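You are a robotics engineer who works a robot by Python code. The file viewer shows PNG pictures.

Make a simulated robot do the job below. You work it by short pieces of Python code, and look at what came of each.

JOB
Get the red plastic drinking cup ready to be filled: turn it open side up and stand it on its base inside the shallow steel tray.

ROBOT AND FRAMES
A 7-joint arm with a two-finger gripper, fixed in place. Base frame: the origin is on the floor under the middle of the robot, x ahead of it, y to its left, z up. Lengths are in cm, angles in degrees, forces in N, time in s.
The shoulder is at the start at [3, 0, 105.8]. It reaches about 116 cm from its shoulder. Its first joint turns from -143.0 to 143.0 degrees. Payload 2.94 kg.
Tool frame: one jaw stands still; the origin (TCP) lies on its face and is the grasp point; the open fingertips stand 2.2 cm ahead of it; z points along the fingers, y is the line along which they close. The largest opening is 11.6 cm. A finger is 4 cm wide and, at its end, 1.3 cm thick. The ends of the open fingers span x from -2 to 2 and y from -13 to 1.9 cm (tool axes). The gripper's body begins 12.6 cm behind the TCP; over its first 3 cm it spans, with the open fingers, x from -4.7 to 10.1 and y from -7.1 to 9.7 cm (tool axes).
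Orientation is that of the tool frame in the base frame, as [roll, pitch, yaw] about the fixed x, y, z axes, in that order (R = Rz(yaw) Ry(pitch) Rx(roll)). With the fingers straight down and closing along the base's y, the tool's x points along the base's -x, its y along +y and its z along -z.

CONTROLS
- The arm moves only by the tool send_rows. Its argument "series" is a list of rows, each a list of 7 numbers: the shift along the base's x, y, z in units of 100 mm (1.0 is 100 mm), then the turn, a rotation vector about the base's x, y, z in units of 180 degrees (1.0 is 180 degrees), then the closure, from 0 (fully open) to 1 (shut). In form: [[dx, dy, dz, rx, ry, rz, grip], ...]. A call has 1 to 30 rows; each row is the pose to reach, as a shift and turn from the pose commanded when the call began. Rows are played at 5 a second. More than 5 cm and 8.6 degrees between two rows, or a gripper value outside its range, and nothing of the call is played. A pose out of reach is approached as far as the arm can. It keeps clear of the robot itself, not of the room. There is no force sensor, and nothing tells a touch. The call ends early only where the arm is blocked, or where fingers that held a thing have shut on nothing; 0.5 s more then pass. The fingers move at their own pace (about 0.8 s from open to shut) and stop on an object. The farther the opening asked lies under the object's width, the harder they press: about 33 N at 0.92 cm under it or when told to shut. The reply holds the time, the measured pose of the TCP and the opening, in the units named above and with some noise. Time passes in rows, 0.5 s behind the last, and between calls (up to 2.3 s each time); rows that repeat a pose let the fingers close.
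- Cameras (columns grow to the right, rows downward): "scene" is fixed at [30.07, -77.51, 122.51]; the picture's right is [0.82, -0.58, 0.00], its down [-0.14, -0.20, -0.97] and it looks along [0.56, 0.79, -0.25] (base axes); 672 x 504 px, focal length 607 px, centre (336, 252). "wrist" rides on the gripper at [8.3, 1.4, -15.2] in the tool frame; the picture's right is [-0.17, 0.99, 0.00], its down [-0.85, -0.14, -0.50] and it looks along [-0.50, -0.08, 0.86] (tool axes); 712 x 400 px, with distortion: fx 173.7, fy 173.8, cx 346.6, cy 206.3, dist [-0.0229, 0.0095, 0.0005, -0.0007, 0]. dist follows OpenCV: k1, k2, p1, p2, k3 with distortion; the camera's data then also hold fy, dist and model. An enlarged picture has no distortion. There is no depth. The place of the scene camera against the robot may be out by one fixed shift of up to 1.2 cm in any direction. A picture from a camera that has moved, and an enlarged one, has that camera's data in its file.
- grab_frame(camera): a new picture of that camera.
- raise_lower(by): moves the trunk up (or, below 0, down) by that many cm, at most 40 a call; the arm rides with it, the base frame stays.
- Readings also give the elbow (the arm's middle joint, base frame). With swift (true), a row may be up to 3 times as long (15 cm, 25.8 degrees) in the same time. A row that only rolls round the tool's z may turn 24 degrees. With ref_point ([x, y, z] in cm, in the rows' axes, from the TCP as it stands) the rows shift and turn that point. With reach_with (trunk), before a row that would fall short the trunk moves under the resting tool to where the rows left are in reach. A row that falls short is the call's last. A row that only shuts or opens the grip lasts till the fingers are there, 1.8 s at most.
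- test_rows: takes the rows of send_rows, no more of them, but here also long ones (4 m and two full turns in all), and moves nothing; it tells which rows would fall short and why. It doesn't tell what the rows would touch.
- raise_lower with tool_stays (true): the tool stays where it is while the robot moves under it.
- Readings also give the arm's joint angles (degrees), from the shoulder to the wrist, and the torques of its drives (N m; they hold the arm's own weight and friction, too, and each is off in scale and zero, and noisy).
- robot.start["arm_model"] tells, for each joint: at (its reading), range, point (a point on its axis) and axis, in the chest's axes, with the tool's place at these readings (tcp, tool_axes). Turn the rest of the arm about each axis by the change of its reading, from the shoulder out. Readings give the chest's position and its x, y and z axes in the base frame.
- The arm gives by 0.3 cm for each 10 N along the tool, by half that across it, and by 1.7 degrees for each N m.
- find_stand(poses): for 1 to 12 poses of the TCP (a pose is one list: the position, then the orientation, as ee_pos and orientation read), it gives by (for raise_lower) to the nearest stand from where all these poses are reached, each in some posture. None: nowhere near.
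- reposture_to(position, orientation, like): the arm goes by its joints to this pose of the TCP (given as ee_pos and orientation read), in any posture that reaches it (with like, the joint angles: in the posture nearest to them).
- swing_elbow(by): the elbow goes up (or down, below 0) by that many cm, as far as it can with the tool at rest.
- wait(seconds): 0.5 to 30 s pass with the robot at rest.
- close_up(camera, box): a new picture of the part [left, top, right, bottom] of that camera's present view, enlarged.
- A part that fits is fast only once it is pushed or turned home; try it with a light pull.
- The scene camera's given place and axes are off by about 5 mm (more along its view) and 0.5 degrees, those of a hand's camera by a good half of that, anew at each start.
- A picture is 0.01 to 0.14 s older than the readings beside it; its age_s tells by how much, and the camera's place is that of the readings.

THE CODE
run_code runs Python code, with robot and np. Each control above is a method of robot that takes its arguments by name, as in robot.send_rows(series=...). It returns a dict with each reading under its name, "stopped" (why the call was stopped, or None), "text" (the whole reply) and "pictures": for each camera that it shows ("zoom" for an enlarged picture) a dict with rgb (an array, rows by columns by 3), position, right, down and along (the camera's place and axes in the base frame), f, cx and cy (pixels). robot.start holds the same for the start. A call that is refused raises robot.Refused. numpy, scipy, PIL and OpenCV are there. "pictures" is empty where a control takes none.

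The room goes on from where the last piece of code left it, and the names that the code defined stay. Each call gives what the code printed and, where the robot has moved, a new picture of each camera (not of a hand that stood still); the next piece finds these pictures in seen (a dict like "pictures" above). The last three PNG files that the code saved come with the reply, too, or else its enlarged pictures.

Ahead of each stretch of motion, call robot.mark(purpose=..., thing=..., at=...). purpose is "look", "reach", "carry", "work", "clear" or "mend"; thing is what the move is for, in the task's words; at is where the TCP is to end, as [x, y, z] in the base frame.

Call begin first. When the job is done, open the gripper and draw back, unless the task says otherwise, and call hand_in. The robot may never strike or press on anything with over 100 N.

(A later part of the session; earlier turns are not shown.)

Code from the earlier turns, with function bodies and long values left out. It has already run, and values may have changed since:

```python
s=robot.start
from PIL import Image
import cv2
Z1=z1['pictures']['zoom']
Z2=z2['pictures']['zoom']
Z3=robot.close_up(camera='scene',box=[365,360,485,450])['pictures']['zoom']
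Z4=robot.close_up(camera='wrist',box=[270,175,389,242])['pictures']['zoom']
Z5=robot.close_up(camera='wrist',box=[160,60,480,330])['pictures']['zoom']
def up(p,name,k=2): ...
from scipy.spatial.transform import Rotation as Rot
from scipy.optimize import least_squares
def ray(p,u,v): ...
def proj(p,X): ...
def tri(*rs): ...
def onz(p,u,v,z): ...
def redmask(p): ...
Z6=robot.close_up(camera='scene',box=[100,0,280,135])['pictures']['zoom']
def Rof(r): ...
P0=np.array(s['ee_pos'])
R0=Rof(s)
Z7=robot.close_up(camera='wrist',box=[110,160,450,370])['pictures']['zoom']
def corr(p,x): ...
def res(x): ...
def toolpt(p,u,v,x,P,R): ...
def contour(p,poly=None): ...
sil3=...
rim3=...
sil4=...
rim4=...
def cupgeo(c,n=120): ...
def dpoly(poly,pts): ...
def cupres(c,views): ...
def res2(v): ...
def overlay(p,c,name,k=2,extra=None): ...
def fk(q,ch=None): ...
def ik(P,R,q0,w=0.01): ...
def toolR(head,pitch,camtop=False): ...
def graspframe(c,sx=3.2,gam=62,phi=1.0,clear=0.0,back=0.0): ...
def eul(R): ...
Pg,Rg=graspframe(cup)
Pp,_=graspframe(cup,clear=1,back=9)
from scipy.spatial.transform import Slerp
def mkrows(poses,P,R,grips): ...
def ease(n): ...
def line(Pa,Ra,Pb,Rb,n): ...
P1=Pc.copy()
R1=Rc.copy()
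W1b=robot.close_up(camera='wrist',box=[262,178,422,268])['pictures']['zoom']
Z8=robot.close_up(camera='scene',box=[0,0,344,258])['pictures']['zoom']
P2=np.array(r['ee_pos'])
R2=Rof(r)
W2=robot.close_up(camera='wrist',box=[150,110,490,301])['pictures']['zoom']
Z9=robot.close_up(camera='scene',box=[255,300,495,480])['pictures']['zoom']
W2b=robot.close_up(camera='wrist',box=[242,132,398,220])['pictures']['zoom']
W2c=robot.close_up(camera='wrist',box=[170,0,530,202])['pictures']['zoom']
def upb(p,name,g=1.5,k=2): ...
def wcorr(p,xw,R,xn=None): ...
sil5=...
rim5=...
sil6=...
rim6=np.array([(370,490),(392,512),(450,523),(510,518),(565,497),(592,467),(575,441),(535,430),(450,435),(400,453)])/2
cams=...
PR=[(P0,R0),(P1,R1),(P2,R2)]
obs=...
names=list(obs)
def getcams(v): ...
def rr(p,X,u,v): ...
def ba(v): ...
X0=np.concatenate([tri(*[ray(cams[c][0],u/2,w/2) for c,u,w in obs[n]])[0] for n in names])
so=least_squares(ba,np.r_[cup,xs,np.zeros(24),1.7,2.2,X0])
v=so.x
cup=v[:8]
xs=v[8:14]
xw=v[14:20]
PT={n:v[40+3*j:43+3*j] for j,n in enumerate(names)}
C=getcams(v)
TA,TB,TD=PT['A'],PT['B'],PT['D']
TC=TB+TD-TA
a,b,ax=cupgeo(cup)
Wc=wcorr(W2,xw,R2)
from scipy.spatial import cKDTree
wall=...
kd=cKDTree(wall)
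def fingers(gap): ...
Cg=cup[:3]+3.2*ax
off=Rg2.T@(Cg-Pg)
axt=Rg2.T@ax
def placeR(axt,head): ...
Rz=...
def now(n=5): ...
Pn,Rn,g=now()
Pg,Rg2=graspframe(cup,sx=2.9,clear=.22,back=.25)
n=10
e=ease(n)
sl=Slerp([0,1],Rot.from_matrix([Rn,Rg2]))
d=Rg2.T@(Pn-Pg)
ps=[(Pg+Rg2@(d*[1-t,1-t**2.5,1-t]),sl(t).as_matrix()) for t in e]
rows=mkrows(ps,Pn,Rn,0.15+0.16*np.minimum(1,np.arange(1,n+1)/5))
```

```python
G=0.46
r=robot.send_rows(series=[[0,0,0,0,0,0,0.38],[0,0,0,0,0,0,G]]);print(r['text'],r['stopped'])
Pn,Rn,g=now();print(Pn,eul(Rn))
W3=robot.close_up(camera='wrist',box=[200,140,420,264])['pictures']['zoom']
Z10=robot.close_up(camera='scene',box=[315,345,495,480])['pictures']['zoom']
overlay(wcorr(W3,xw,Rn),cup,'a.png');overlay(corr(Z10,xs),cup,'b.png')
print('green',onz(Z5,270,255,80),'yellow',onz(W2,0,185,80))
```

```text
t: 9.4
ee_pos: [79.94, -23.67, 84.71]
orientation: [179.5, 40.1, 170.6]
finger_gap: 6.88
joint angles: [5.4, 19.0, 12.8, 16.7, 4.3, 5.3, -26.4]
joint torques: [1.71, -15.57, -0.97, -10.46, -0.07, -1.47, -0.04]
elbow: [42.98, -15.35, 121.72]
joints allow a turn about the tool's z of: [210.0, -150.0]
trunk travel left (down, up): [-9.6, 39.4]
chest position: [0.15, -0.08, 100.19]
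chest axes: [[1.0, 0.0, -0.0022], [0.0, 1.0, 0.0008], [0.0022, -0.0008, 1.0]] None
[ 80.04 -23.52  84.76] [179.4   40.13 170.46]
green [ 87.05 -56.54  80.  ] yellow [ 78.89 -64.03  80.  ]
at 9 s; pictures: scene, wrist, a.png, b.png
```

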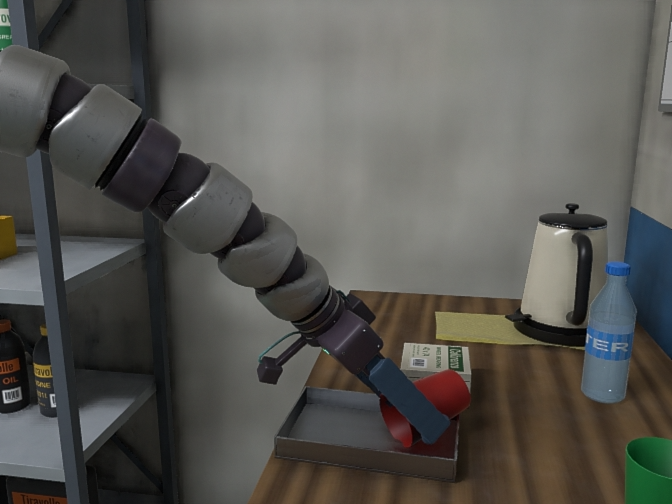

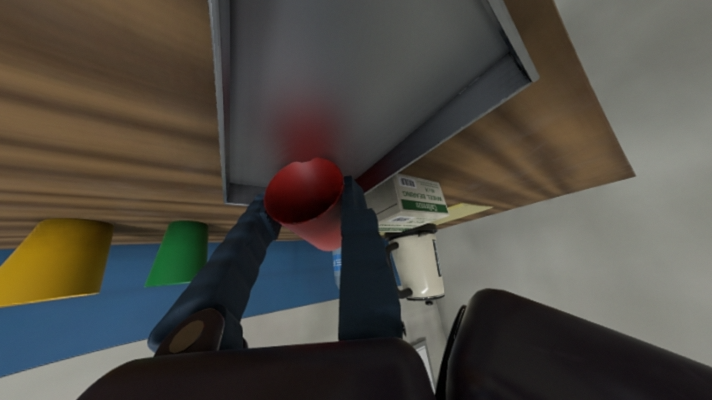

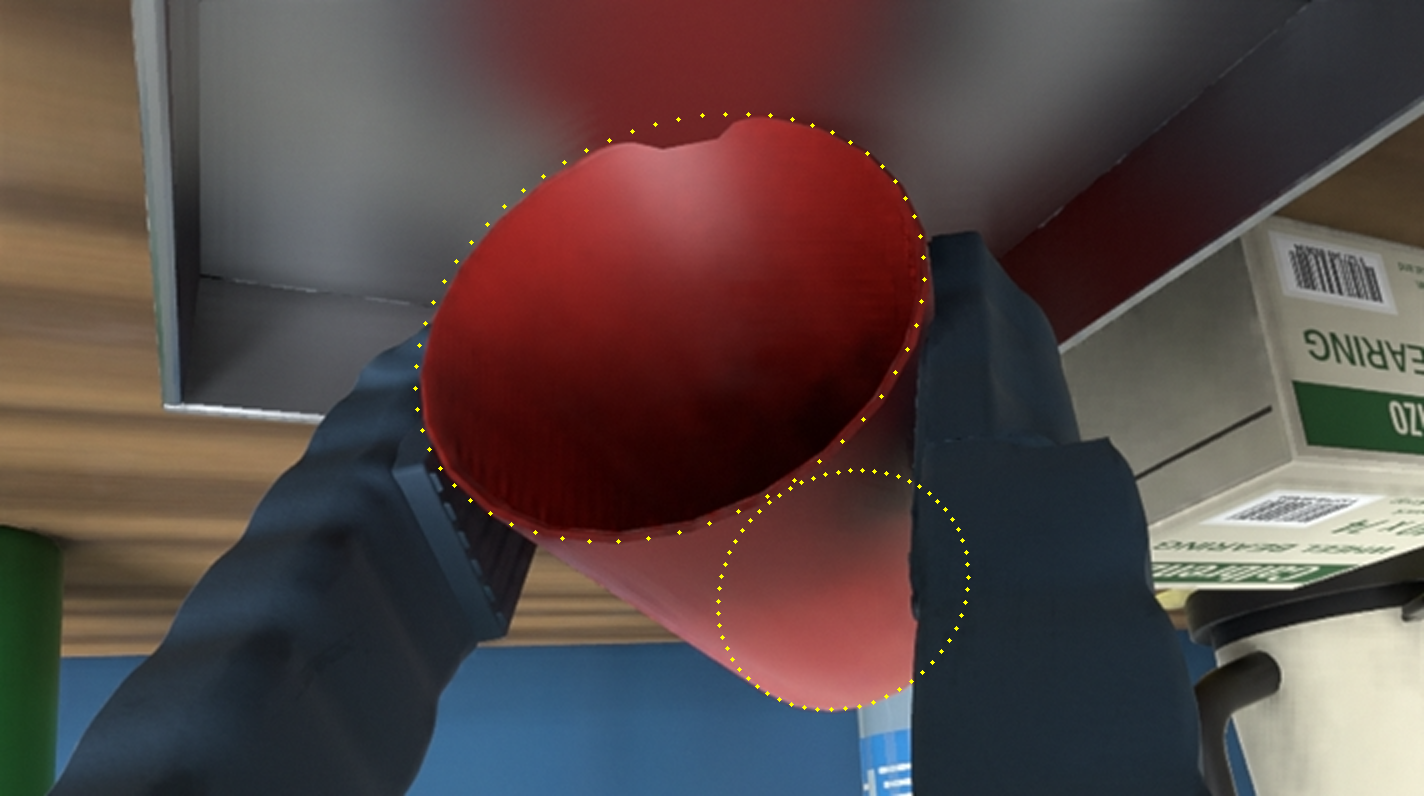

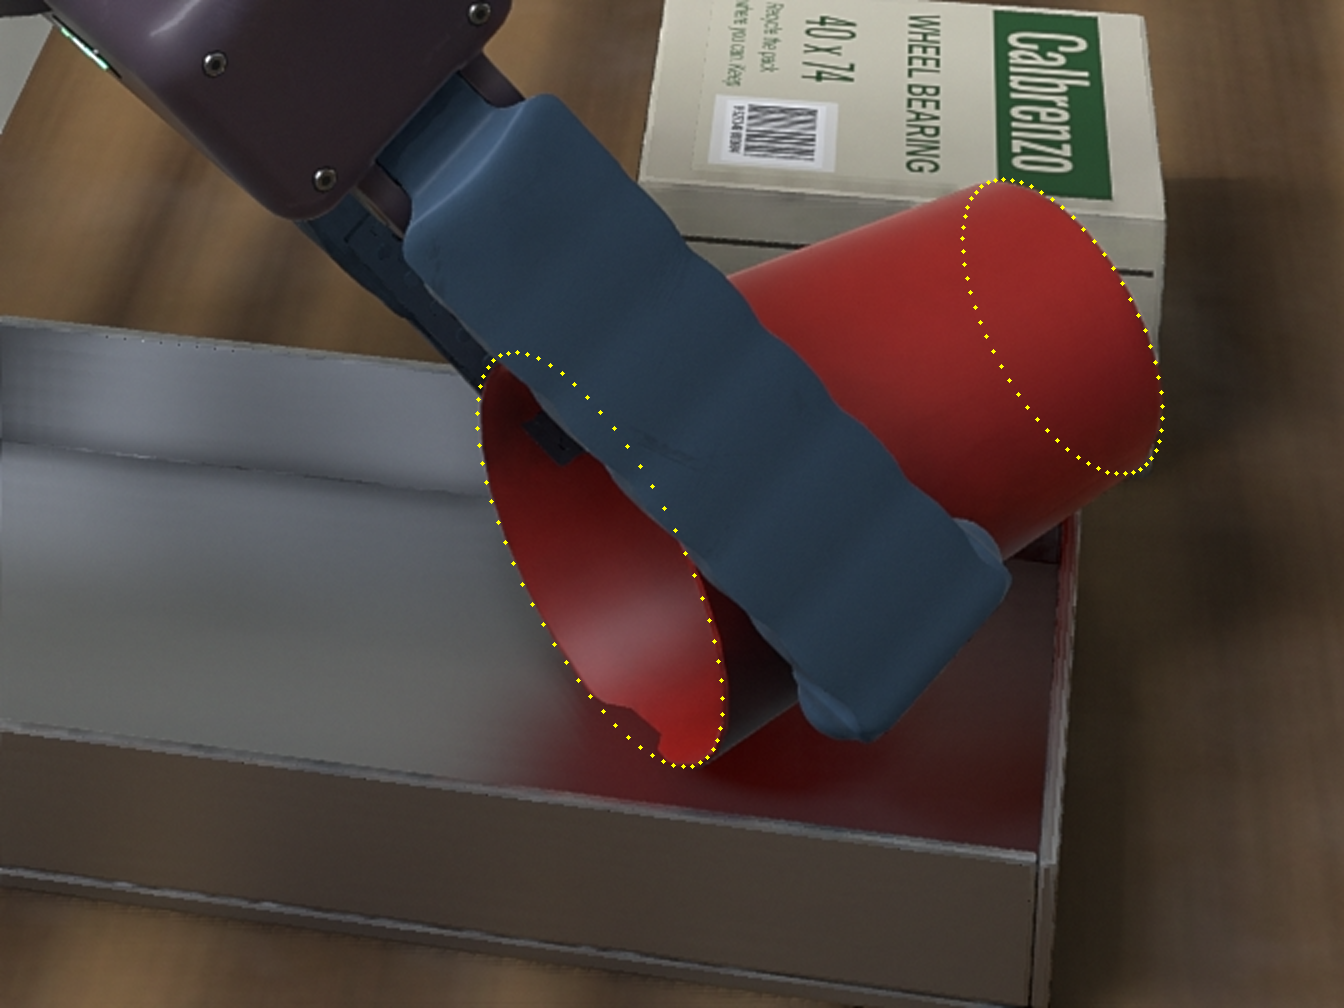

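```python
Pn=(Pn+np.array(r['ee_pos']))/2
_,_,ax=cupgeo(cup);Cg=cup[:3]+2.9*ax;off=Rn.T@(Cg-Pn);axt=Rn.T@ax;print(off,axt)
a,b,_=cupgeo(cup,36);cupT=(np.concatenate([a+(b-a)*t for t in np.linspace(0,1,8)])-Pn)@Rn
ctr=(TB+TD)/2;Rf=placeR(axt,5);Cend=np.array([ctr[0],ctr[1],80.3+7+3.2])
sl=Slerp([0,1],Rot.from_matrix([Rn,Rf@Rz(-180)]))
w=np.array([0,0,0,.2,.45,.75]+[1]*20+[.85,.6,.35,.15]);tt=np.cumsum(w)/w.sum()
from scipy.interpolate import PchipInterpolator as PI
zf=PI([0,1,3,7,14,22,30],[Cg[2],Cg[2]+.6,Cg[2]+3.8,91.5,93,92.8,Cend[2]])
ps=[]
for i,t in enumerate(tt):
    R=sl(t).as_matrix()@Rz(180*t);u=min(1,t*1.4);u=u*(2-u);Cc=(1-u)*Cg+u*Cend;Cc[2]=zf(i+1);ps.append((Cc-R@off,R))
bx=[PT['bx%d'%i] for i in(1,2,3,4)]
boxp=np.array([bx[0]+(bx[1]-bx[0])*u+(bx[3]-bx[0])*w_ for u in np.linspace(0,1,15) for w_ in np.linspace(0,1,15)]);kb=cKDTree(boxp)
body=np.array([[x,y,z] for x in(-4.7,10.8) for y in(-7.1,9.7) for z in(-12.6,-18)]);f1,f2=fingers(7)
for i,(p,R) in enumerate(ps):
    if i%2==1 or i<4:
        cw=p+cupT@R.T;fw=p+np.r_[f1,f2]@R.T
        print(i,p,'cup low %.1f wall %.1f box %.1f | fing wall %.1f | body low %.1f'%(cw[:,2].min(),kd.query(cw)[0].min(),kb.query(cw)[0].min(),kd.query(fw)[0].min(),(p+body@R.T)[:,2].min()))
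print(max(np.degrees(Rot.from_matrix(ps[i+1][1]@ps[i][1].T).magnitude()) for i in range(29)))
rows=mkrows(ps,Pn,Rn,G);print(np.array(rows)[-5:])
print(robot.test_rows(series=rows)['text'])
```

```text
[ 0.04 -3.55  0.36] [-0.88  0.02  0.47]
0 [ 79.99 -23.6   85.33] cup low 80.8 wall 0.8 box 3.4 | fing wall 1.7 | body low 88.0
1 [ 79.99 -23.6   86.86] cup low 82.3 wall 2.1 box 3.7 | fing wall 2.6 | body low 89.5
2 [ 79.99 -23.6   88.53] cup low 84.0 wall 3.7 box 4.4 | fing wall 3.7 | body low 91.2
3 [ 79.95 -23.53  89.68] cup low 85.1 wall 4.7 box 5.1 | fing wall 4.5 | body low 92.1
5 [ 79.75 -23.2   91.77] cup low 86.8 wall 6.5 box 6.9 | fing wall 5.9 | body low 93.3
7 [ 79.43 -22.91  93.26] cup low 87.7 wall 7.2 box 8.3 | fing wall 5.9 | body low 93.6
9 [ 79.09 -22.9   94.44] cup low 88.4 wall 7.8 box 8.8 | fing wall 6.1 | body low 94.3
11 [ 78.72 -23.15  95.34] cup low 89.1 wall 7.7 box 9.1 | fing wall 6.5 | body low 95.4
13 [ 78.32 -23.6   95.83] cup low 89.5 wall 7.4 box 9.3 | fing wall 6.5 | body low 96.7
15 [ 77.89 -24.2   95.97] cup low 88.4 wall 6.9 box 9.5 | fing wall 6.3 | body low 98.4
17 [ 77.46 -24.9   95.89] cup low 87.3 wall 5.9 box 9.5 | fing wall 6.7 | body low 97.1
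19 [ 77.05 -25.64  95.57] cup low 86.4 wall 5.1 box 9.5 | fing wall 7.4 | body low 95.9
21 [ 76.67 -26.34  95.04] cup low 85.6 wall 4.7 box 9.4 | fing wall 7.9 | body low 95.1
23 [ 76.28 -26.9   94.17] cup low 85.0 wall 4.4 box 9.0 | fing wall 7.5 | body low 94.3
25 [ 75.88 -27.26  92.9 ] cup low 84.6 wall 4.2 box 8.4 | fing wall 7.1 | body low 93.7
27 [ 75.59 -27.37  91.59] cup low 84.2 wall 4.2 box 7.9 | fing wall 6.8 | body low 93.2
29 [ 75.5  -27.38  90.57] cup low 83.5 wall 4.3 box 7.7 | fing wall 6.3 | body low 92.1
7.421777541779996
[[-0.41 -0.37  0.82  0.68 -0.04 -0.55  0.46]
 [-0.43 -0.37  0.75  0.71 -0.03 -0.57  0.46]
 [-0.44 -0.38  0.69  0.73 -0.03 -0.58  0.46]
 [-0.45 -0.38  0.63  0.74 -0.02 -0.59  0.46]
 [-0.45 -0.38  0.58  0.74 -0.02 -0.6   0.46]]
every row is in reach
at 9 s; pictures: scene, wrist
```

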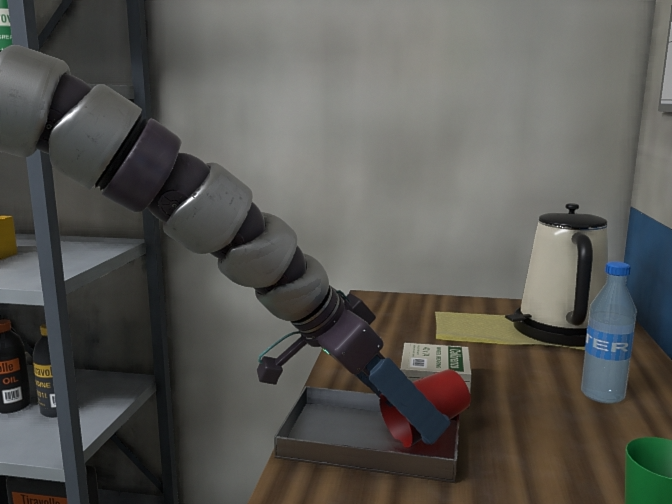

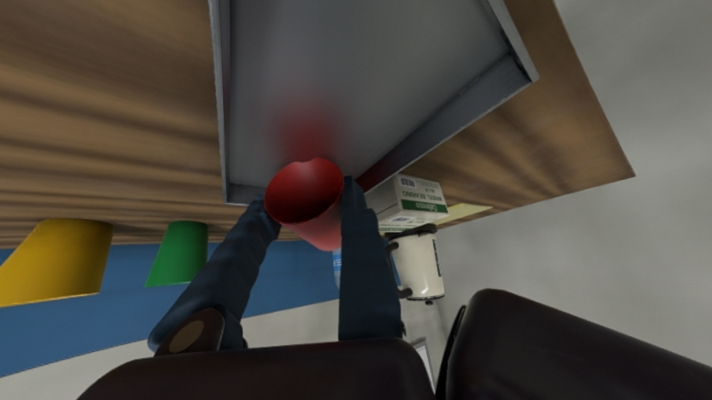

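```python
robot.mark(purpose='carry',thing='red plastic drinking cup',at=[float(x) for x in ps[-1][0]])
r=robot.send_rows(series=rows);print(r['text'],r['stopped'],ps[-1][0],eul(Rf))
P4,R4,g=now();print(P4,eul(R4),R4@axt)
W4=robot.close_up(camera='wrist',box=[200,140,420,264])['pictures']['zoom']
Z11=robot.close_up(camera='scene',box=[270,315,480,473])['pictures']['zoom']
def ov(p,X,name,k=2,g=1.2):
    im=np.clip(cv2.resize(p['rgb'],None,fx=k,fy=k,interpolation=cv2.INTER_CUBIC)*g,0,255).astype(np.uint8)
    for u in proj(p,X)*k: cv2.circle(im,(int(round(u[0])),int(round(u[1]))),2,(255,255,0),-1)
    Image.fromarray(im).save(name)
X=P4+np.r_[cupT[:36],cupT[-36:]]@R4.T
ov(wcorr(W4,xw,R4),X,'a.png');ov(corr(Z11,xs),X,'b.png')
```

```text
t: 15.9
ee_pos: [75.28, -27.51, 90.47]
orientation: [-177.1, -61.8, 2.7]
finger_gap: 6.88
joint angles: [5.6, 15.8, 30.5, 19.6, 62.9, 8.0, 52.6]
joint torques: [1.34, -12.16, -3.45, -6.52, 0.53, 1.19, 0.03]
elbow: [31.84, -25.7, 119.49]
joints allow a turn about the tool's z of: [130.0, -230.0]
trunk travel left (down, up): [-9.6, 39.4]
chest position: [0.12, -0.12, 100.22]
chest axes: [[1.0, 0.0002, -0.0019], [-0.0002, 1.0, 0.0013], [0.0019, -0.0013, 1.0]] None [ 75.5  -27.38  90.57] [-177.68  -62.1     2.95]
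[ 75.28 -27.58  90.3 ] [-177.27  -61.83    2.76] [-0.  0. -1.]
at 16 s; pictures: scene, wrist, a.png, b.png
```

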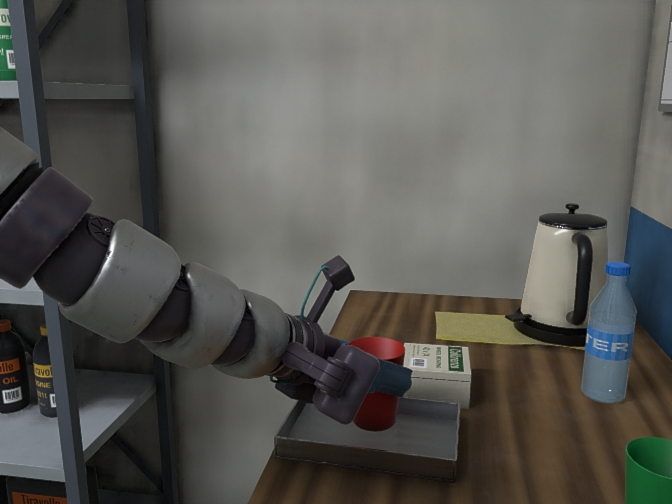

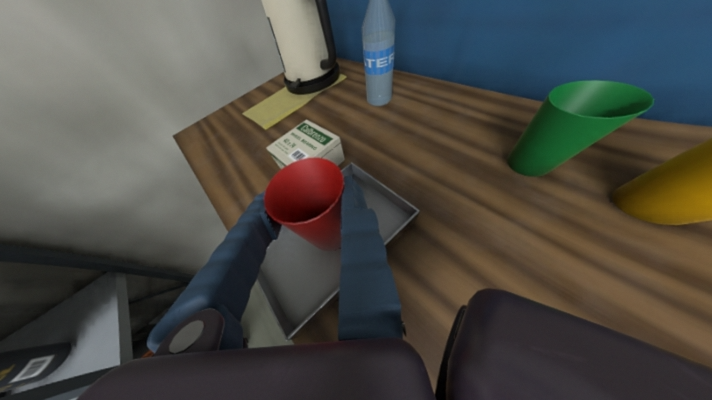

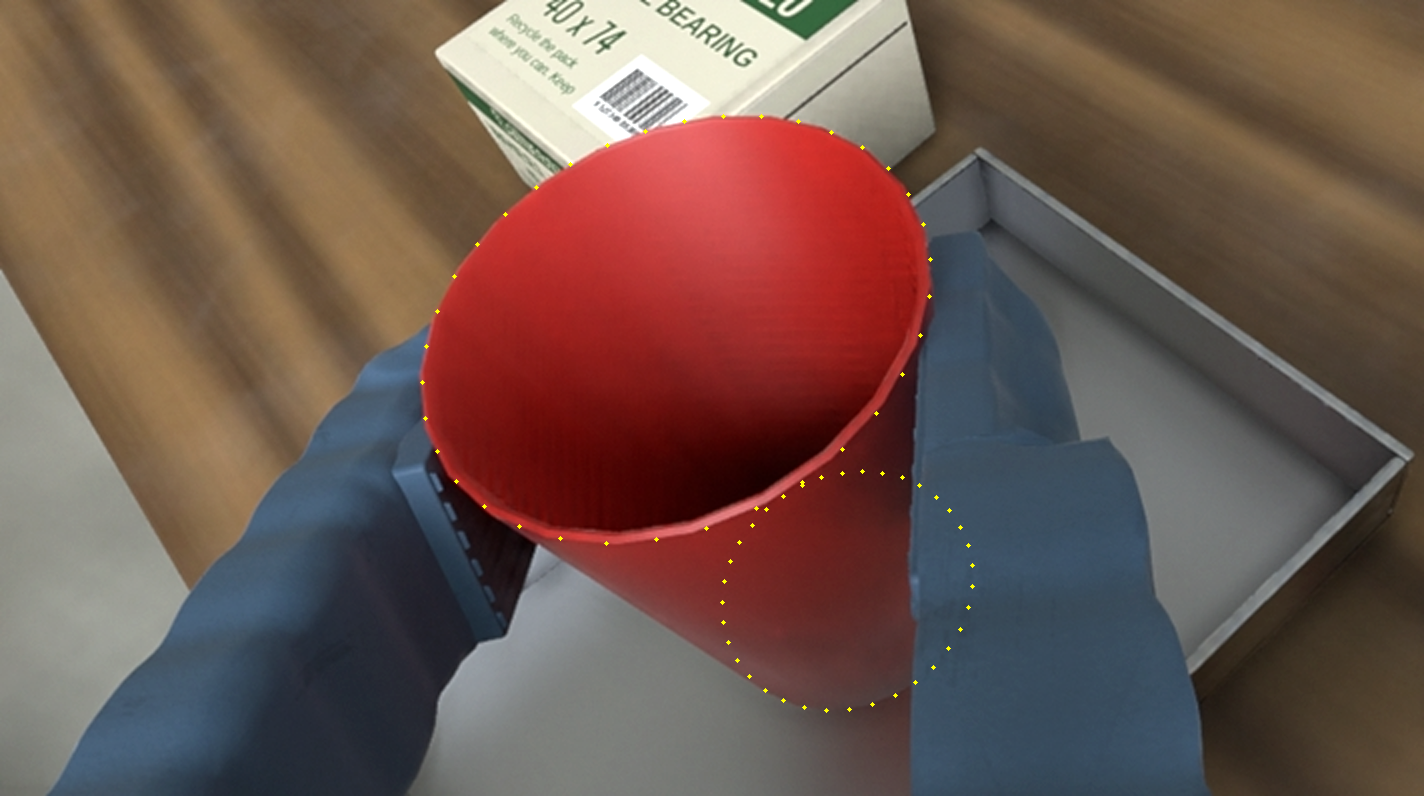

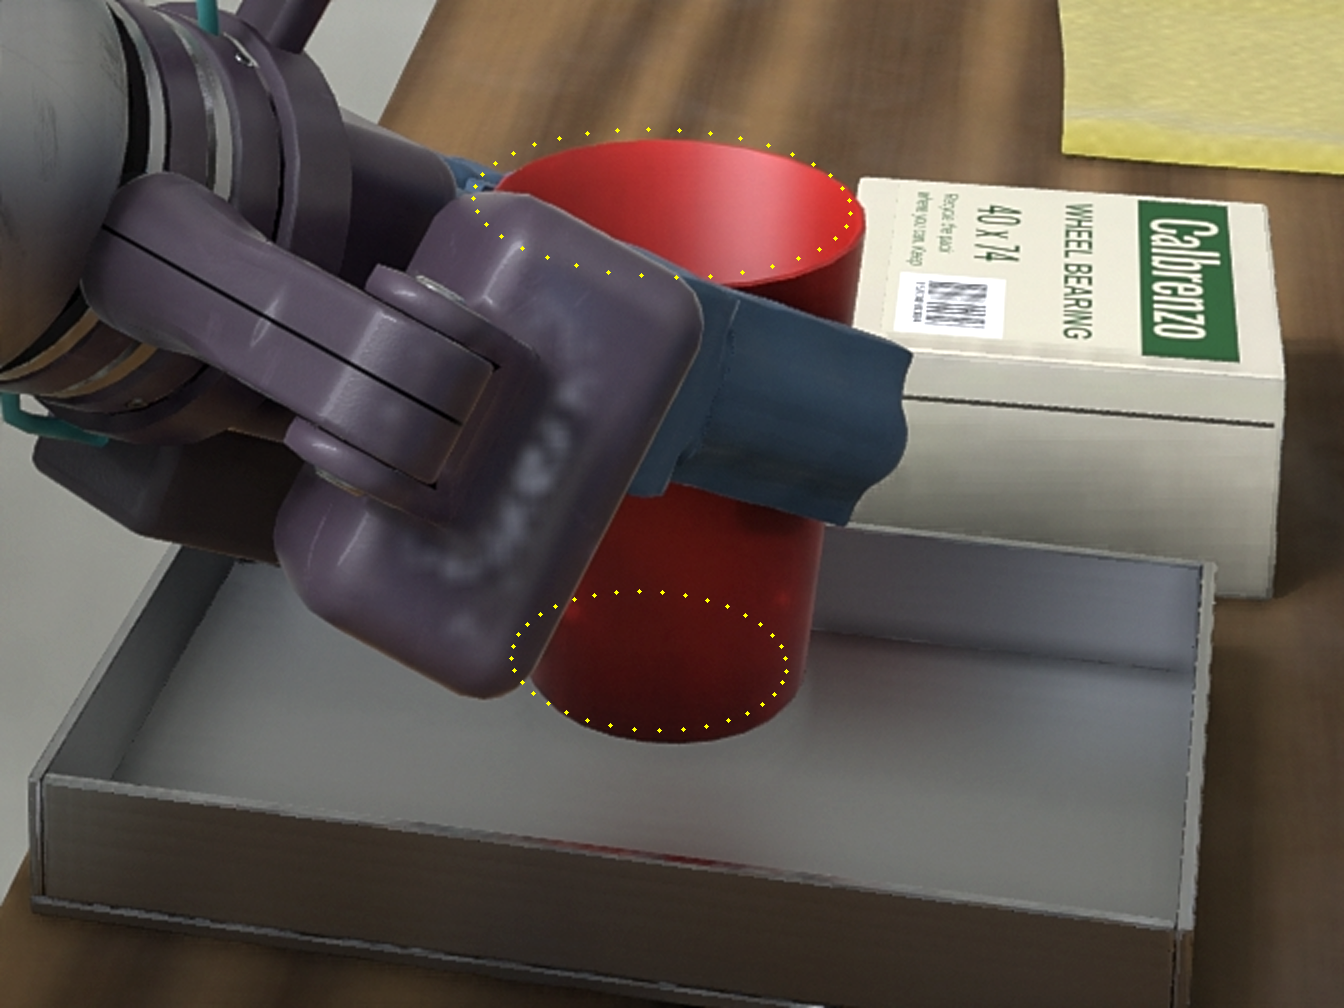

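```python
Wc=wcorr(W4,xw,R4);Sc=corr(Z11,xs)
for n,(u,w_) in {'B':(1413,455),'bx2':(435,52)}.items(): print(n,proj(Wc,PT[n])[0]*2,(u,w_))
print('C',proj(Wc,TC)[0]*2,(979,147),proj(Sc,TC)[0]*2,(1216,562))
print('A',proj(Sc,TA)[0]*2,(29,776),'B',proj(Sc,TB)[0]*2,(1195,929))
# in-hand cup seen by the wrist camera, world points, and the scene silhouette
silS=np.array([(500,183),(560,152),(670,139),(780,151),(845,183),(866,217),(856,310),(822,540),(804,680),(770,720),(670,743),(580,725),(535,685)])/2
w=s['pictures']['wrist'];Mc=R0.T@np.c_[w['right'],w['down'],w['along']];pc=R0.T@(w['position']-P0)
Rw=np.c_[W4['right'],W4['down'],W4['along']]@Mc.T;Pw=W4['position']-Rw@pc
def f(x):
    D=Rot.from_rotvec(np.radians(x[3:])).as_matrix();q=dict(Wc)
    q['position']=P4+x[:3]+D@(Wc['position']-P4)
    for k in('right','down','along'): q[k]=D@Wc[k]
    r_=list(np.r_[rr(q,PT['B'],1413,455),rr(q,PT['bx2'],435,52),rr(q,TC,979,147)]/.12)
    r_+=list(dpoly(proj(Sc,P4+x[:3]+cupT@(D@R4).T),silS)*80/Sc['f']/.15)
    return np.r_[r_,x[:3]/.4,x[3:]/.4]
so=least_squares(f,np.zeros(6));x=so.x;print(x,so.fun)
D=Rot.from_rotvec(np.radians(x[3:])).as_matrix();bw=P4+x[:3]+cupT[-36:]@(D@R4).T
print('base',bw.mean(0),bw[:,2].min(),bw[:,2].max(),'raw',(P4+cupT[-36:]@R4.T).mean(0))
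print('floor corner',tri(ray(Sc,1195/2,672/2),ray(Wc,991/2,219/2)))
```

```text
B [1440.26  453.99] (1413, 455)
bx2 [449.87  50.98] (435, 52)
C [995.82 146.1 ] (979, 147) [1214.91  563.18] (1216, 562)
A [ 26.81 776.26] (29, 776) B [1191.48  929.01] (1195, 929)
[-0.   -0.51 -0.02 -0.02 -0.01  0.07] [ 0.46  0.15 -0.18  0.   -0.26  0.15 -0.23 -0.22 -0.13  0.33  0.03 -0.13  0.12 -0.07  0.19 -0.14  0.11  0.12 -0.41 -0.   -1.26 -0.06 -0.04 -0.03
  0.18]
base [ 75.26 -24.49  83.22] 83.20581928843173 83.23577831085643 raw [ 75.26 -23.98  83.24]
floor corner (array([ 88.11, -26.84,  80.05]), [0.07, 0.07])
at 16 s; pictures: none, as the robot has not moved
```

```python
dl=np.array([0.2,0.5,-2.98])
robot.mark(purpose='carry',thing='red plastic drinking cup',at=[float(x) for x in P4+dl])
e=np.array([.12,.36,.62,.82,.94,1.0])
rows=[[float(dl[0]*min(1,t*1.3)/10),float(dl[1]*min(1,t*1.3)/10),float(dl[2]*t/10),0,0,0,G] for t in e]
r=robot.send_rows(series=rows);print(r['text'],r['stopped'])
P5,R5,g=now();print(P5,eul(R5),P5-P4)
W5=robot.close_up(camera='wrist',box=[200,140,420,264])['pictures']['zoom']
Z12=robot.close_up(camera='scene',box=[300,345,480,480])['pictures']['zoom']
X=P5+np.r_[cupT[:36],cupT[-36:]]@R5.T;print(X[36:].mean(0)+x[:3])
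ov(wcorr(W5,xw,R5),X,'a.png');ov(corr(Z12,xs),X+x[:3],'b.png',g=1.5)
```

```text
t: 17.2
ee_pos: [75.49, -26.88, 87.82]
orientation: [-177.1, -62.0, 2.6]
finger_gap: 6.88
joint angles: [5.9, 17.1, 29.6, 19.9, 73.6, 8.6, 43.2]
joint torques: [0.54, -5.83, -2.97, 4.52, -0.08, -2.26, -0.15]
elbow: [32.71, -25.45, 117.73]
joints allow a turn about the tool's z of: [140.0, -230.0]
trunk travel left (down, up): [-9.6, 39.4]
chest position: [0.11, -0.14, 100.15]
chest axes: [[1.0, 0.0, -0.0016], [0.0, 1.0, 0.0012], [0.0016, -0.0012, 1.0]] None
[ 75.61 -26.93  87.43] [-177.26  -62.05    2.69] [ 0.33  0.65 -2.87]
[ 75.62 -23.84  80.35]
at 17 s; pictures: scene, wrist, a.png, b.png
```

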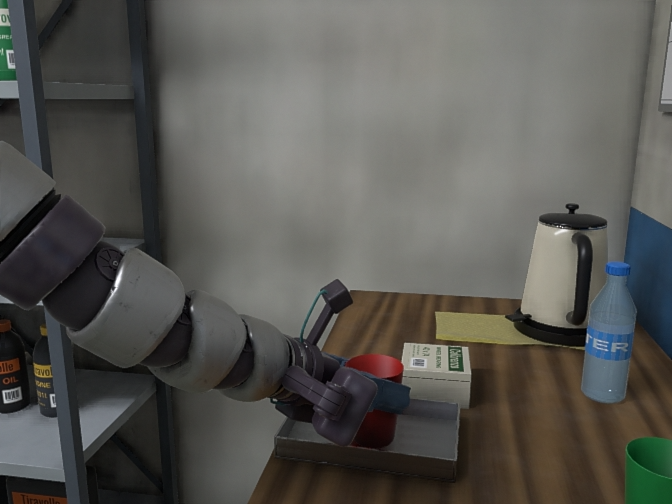

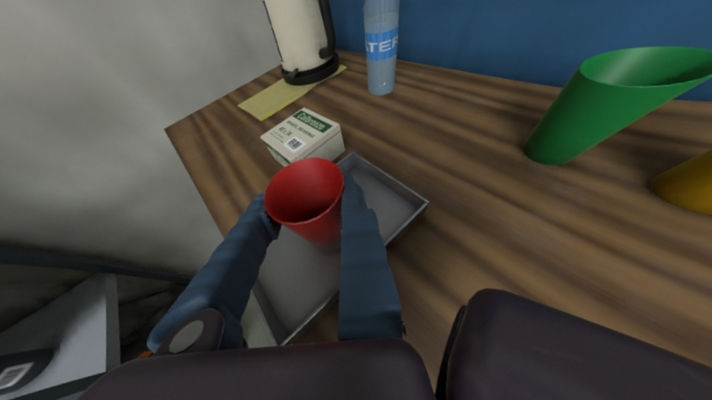

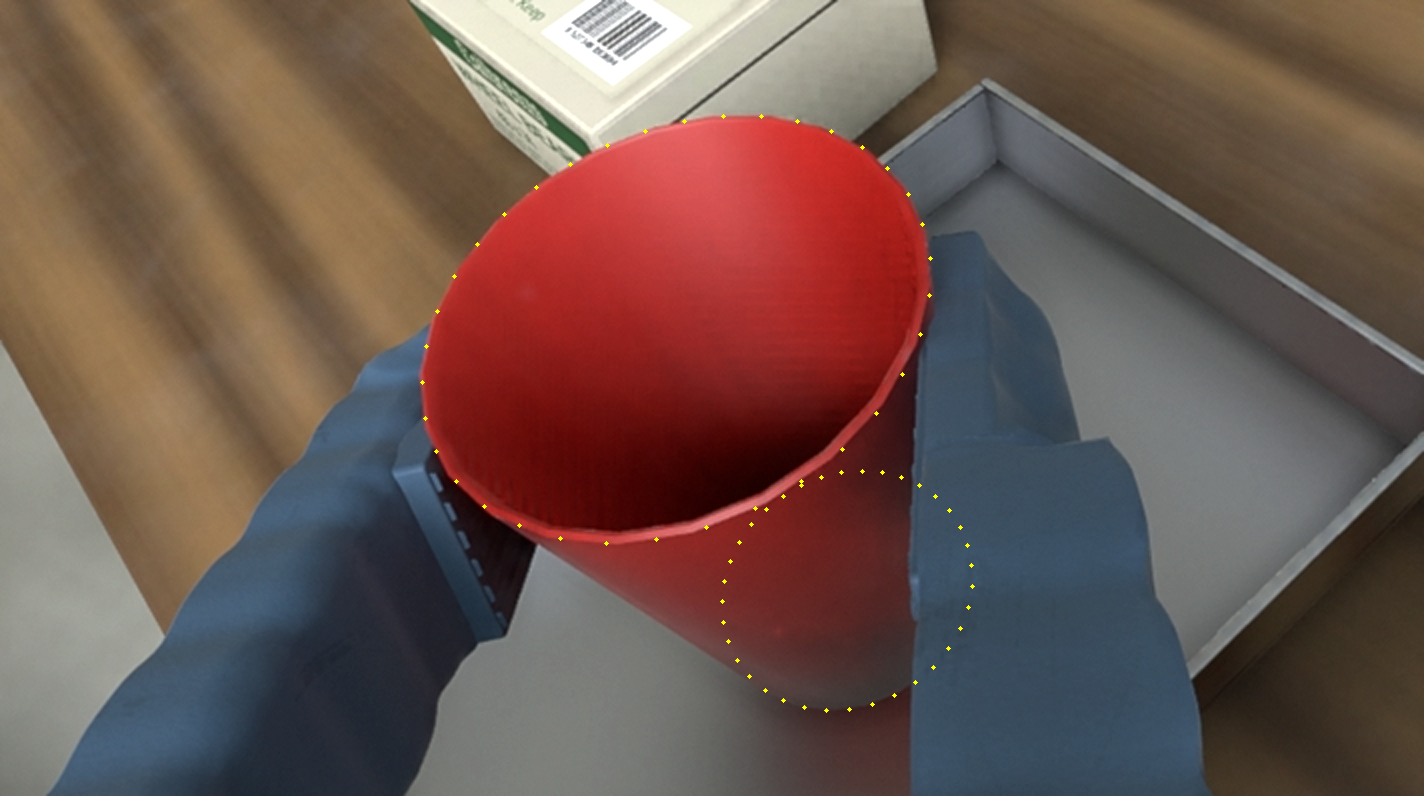

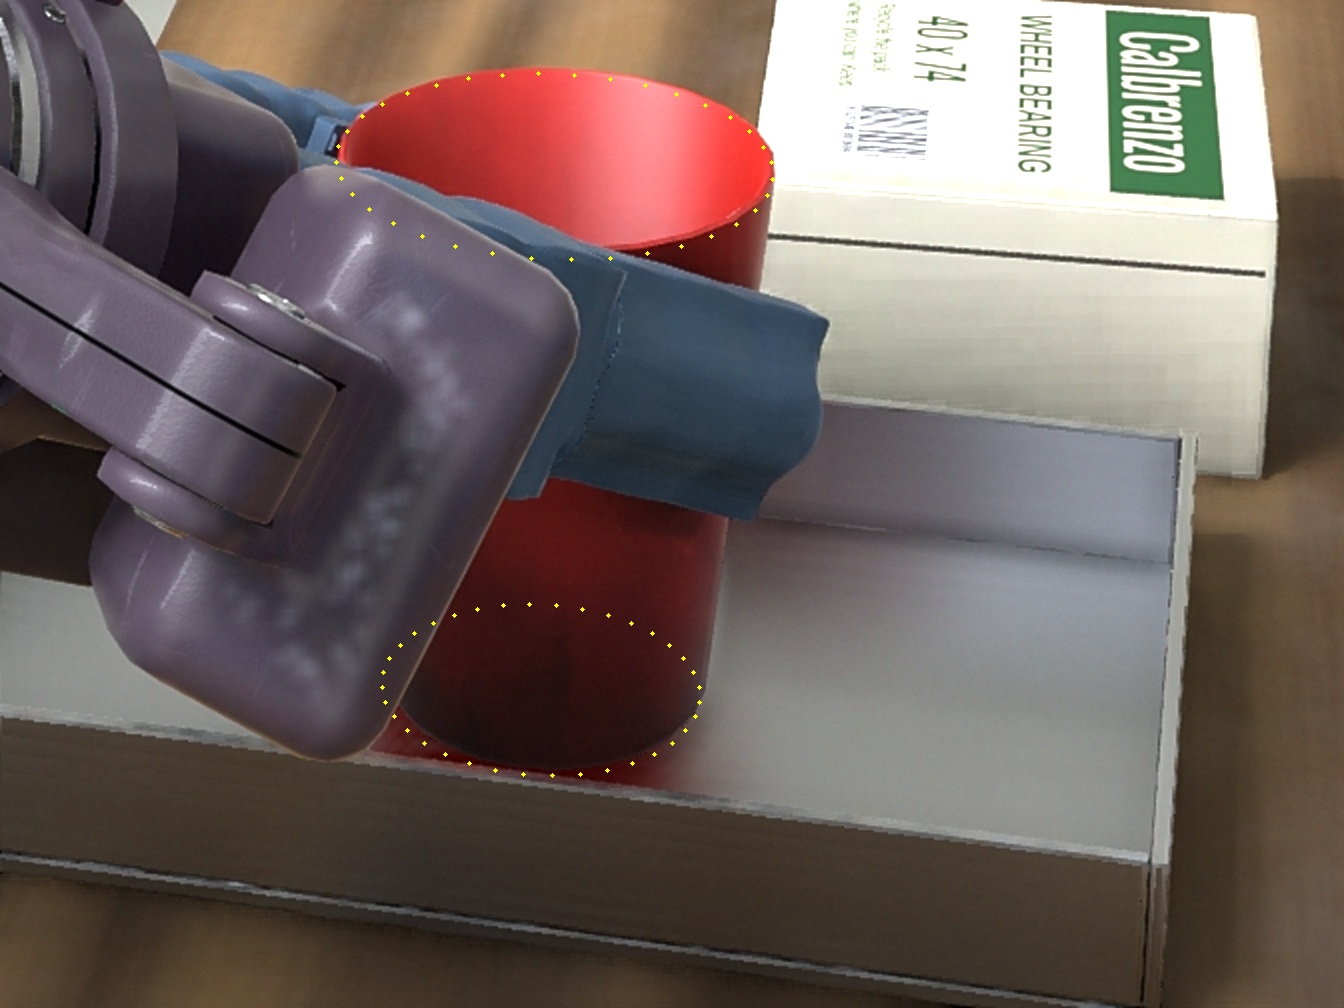

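```python
y=R5[:,1];z=R5[:,2];U=np.array([0,0,1.])
steps=[(0,0,0,.3),(.5,0,0,.15),(1.1,.4,0,0),(1.5,1.6,0,0),(1.7,3.6,.2,0),(1.7,6,.8,0),(1.7,8.3,2,0),(1.7,10.2,3.8,0),(1.7,11.5,5.8,0),(1.7,12.3,7.6,0),(1.7,12.8,9,0),(1.7,13,9.6,0)]
rows=[[float(v_) for v_ in np.r_[(a_*y-b_*z+c_*U)/10,0,0,0,g_]] for a_,b_,c_,g_ in steps]
t=robot.test_rows(series=rows);print(t['text'])
if 'every row' in t['text']:
    robot.mark(purpose='clear',thing='red plastic drinking cup',at=[float(v_) for v_ in P5+10*np.array(rows[-1][:3])])
    r=robot.send_rows(series=rows);print(r['text'],r['stopped'])
    Z13=robot.close_up(camera='scene',box=[260,330,492,504])['pictures']['zoom']
    W6=robot.close_up(camera='wrist',box=[210,140,420,258])['pictures']['zoom']
    th=np.linspace(0,2*np.pi,36,endpoint=False);cc=np.c_[np.cos(th),np.sin(th),0*th]
    X=np.r_[[75.6,-23.85,80.4]+2.76*cc,[75.6,-23.85,90.3]+3.68*cc,[TA,TB,TC,TD],bx]
    ov(corr(Z13,xs),X,'a.png');ov(wcorr(W6,xw,Rof(r)),X,'b.png')
```

```text
every row is in reach
t: 20.2
ee_pos: [64.34, -29.83, 103.15]
orientation: [-177.6, -61.8, 3.0]
finger_gap: 11.6
joint angles: [32.6, 9.1, 18.6, 26.2, 63.9, 8.2, 58.9]
joint torques: [0.75, -10.63, -0.48, -5.94, 0.7, 0.31, -0.02]
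elbow: [20.52, -26.88, 131.33]
joints allow a turn about the tool's z of: [120.0, -280.0]
trunk travel left (down, up): [-9.6, 39.4]
chest position: [0.08, -0.15, 100.14]
chest axes: [[1.0, 0.0, -0.0012], [0.0, 1.0, 0.0013], [0.0012, -0.0013, 1.0]] None
at 20 s; pictures: scene, wrist, a.png, b.png
```

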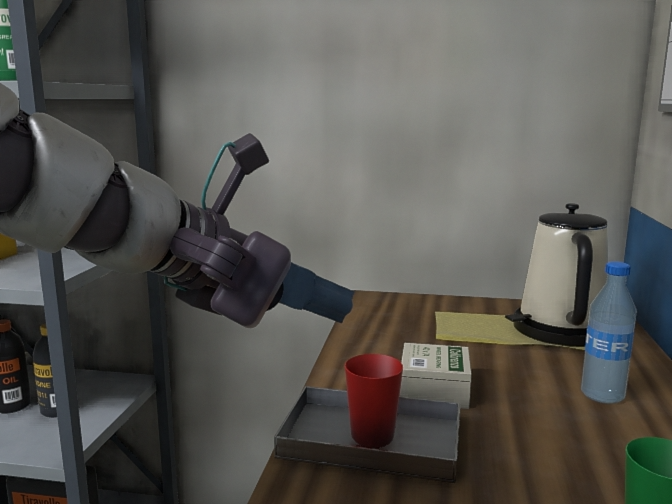

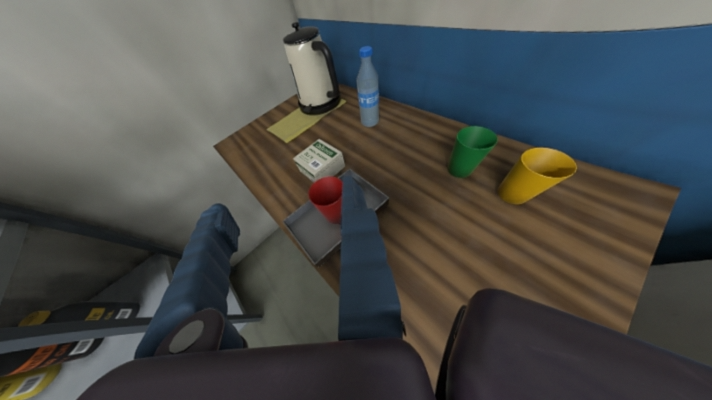

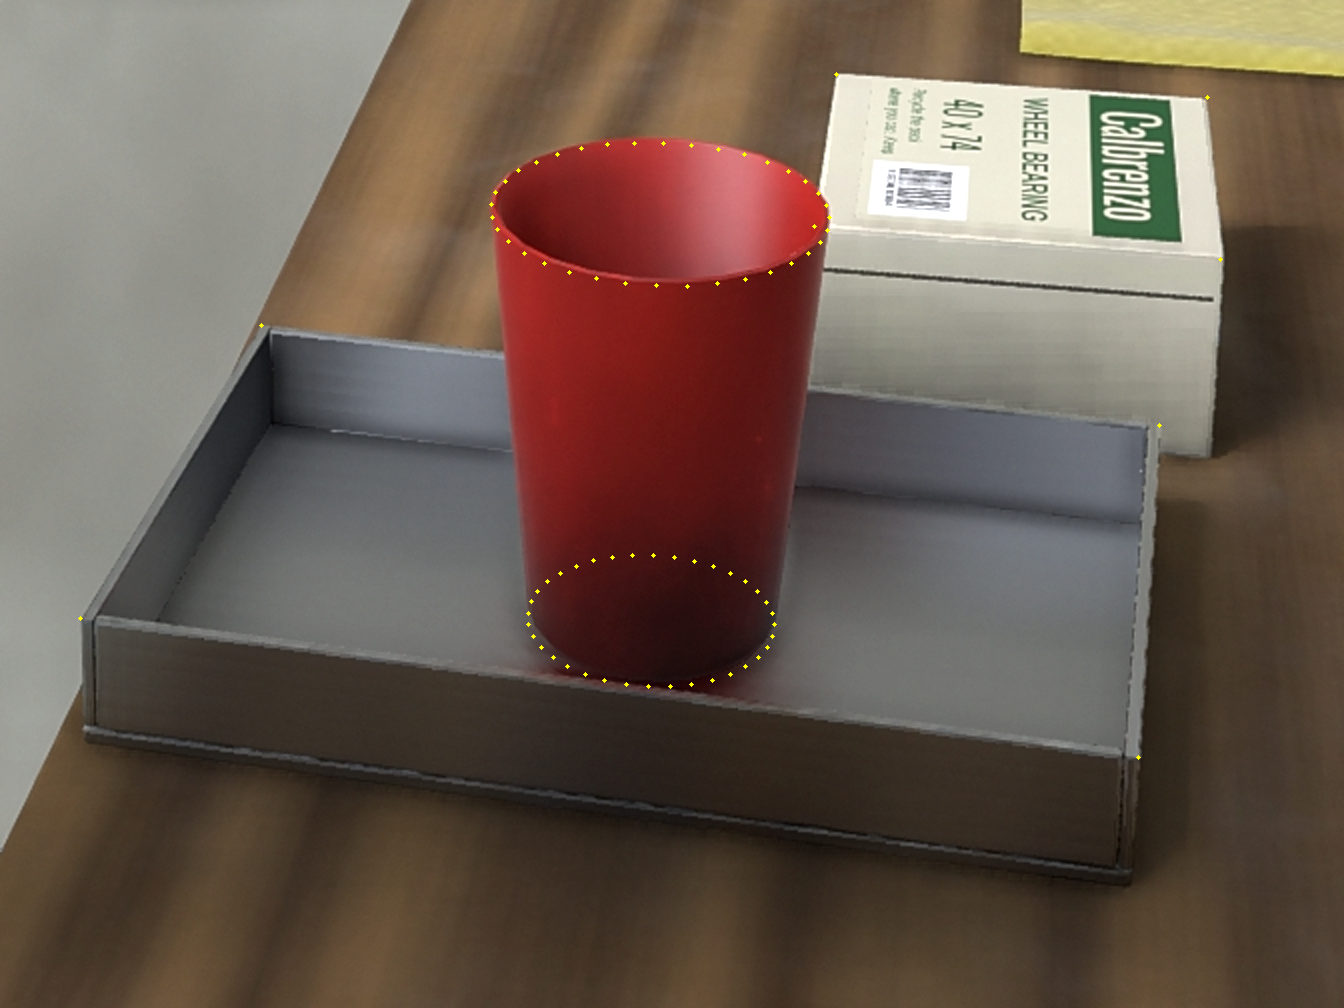

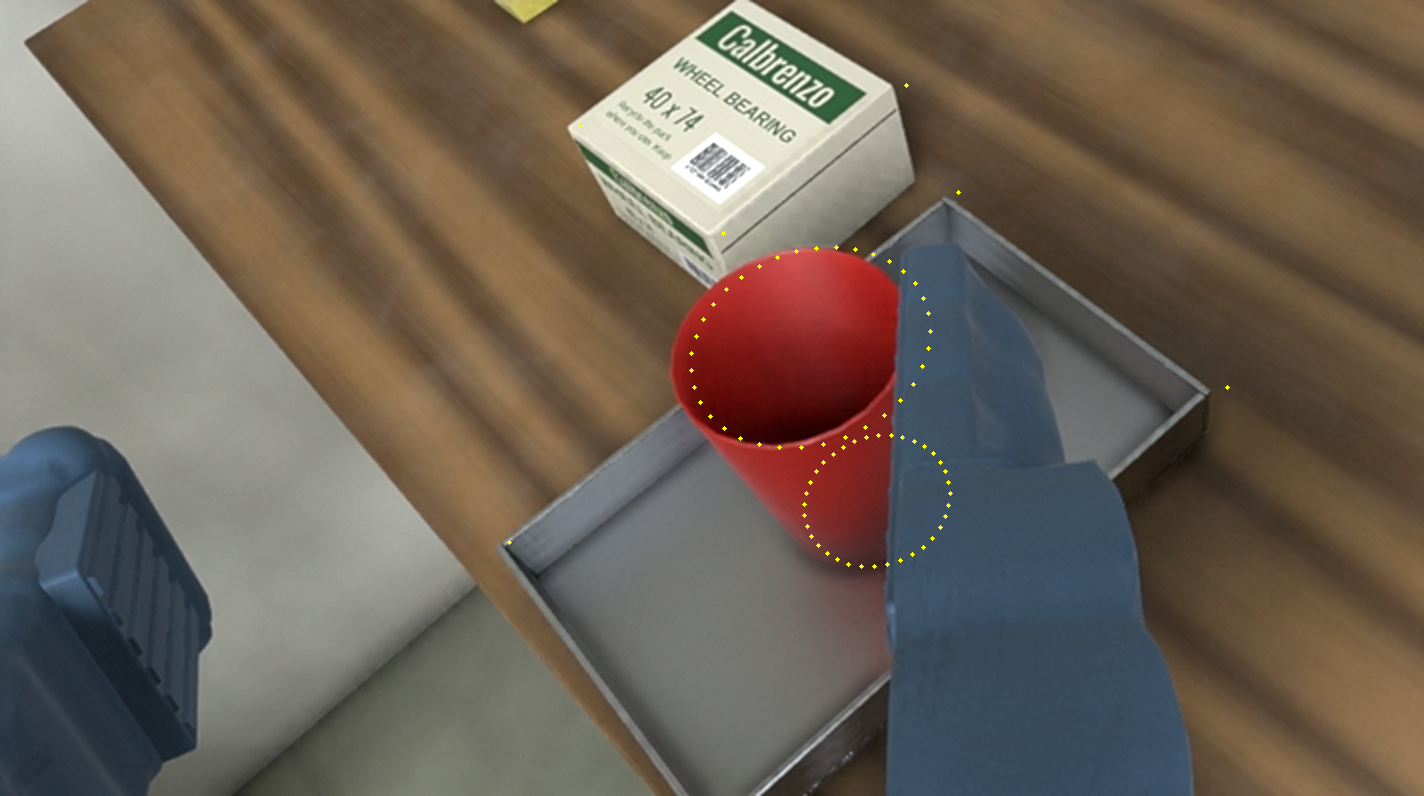

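Request:
hand_in()

```text
Handed in.
```

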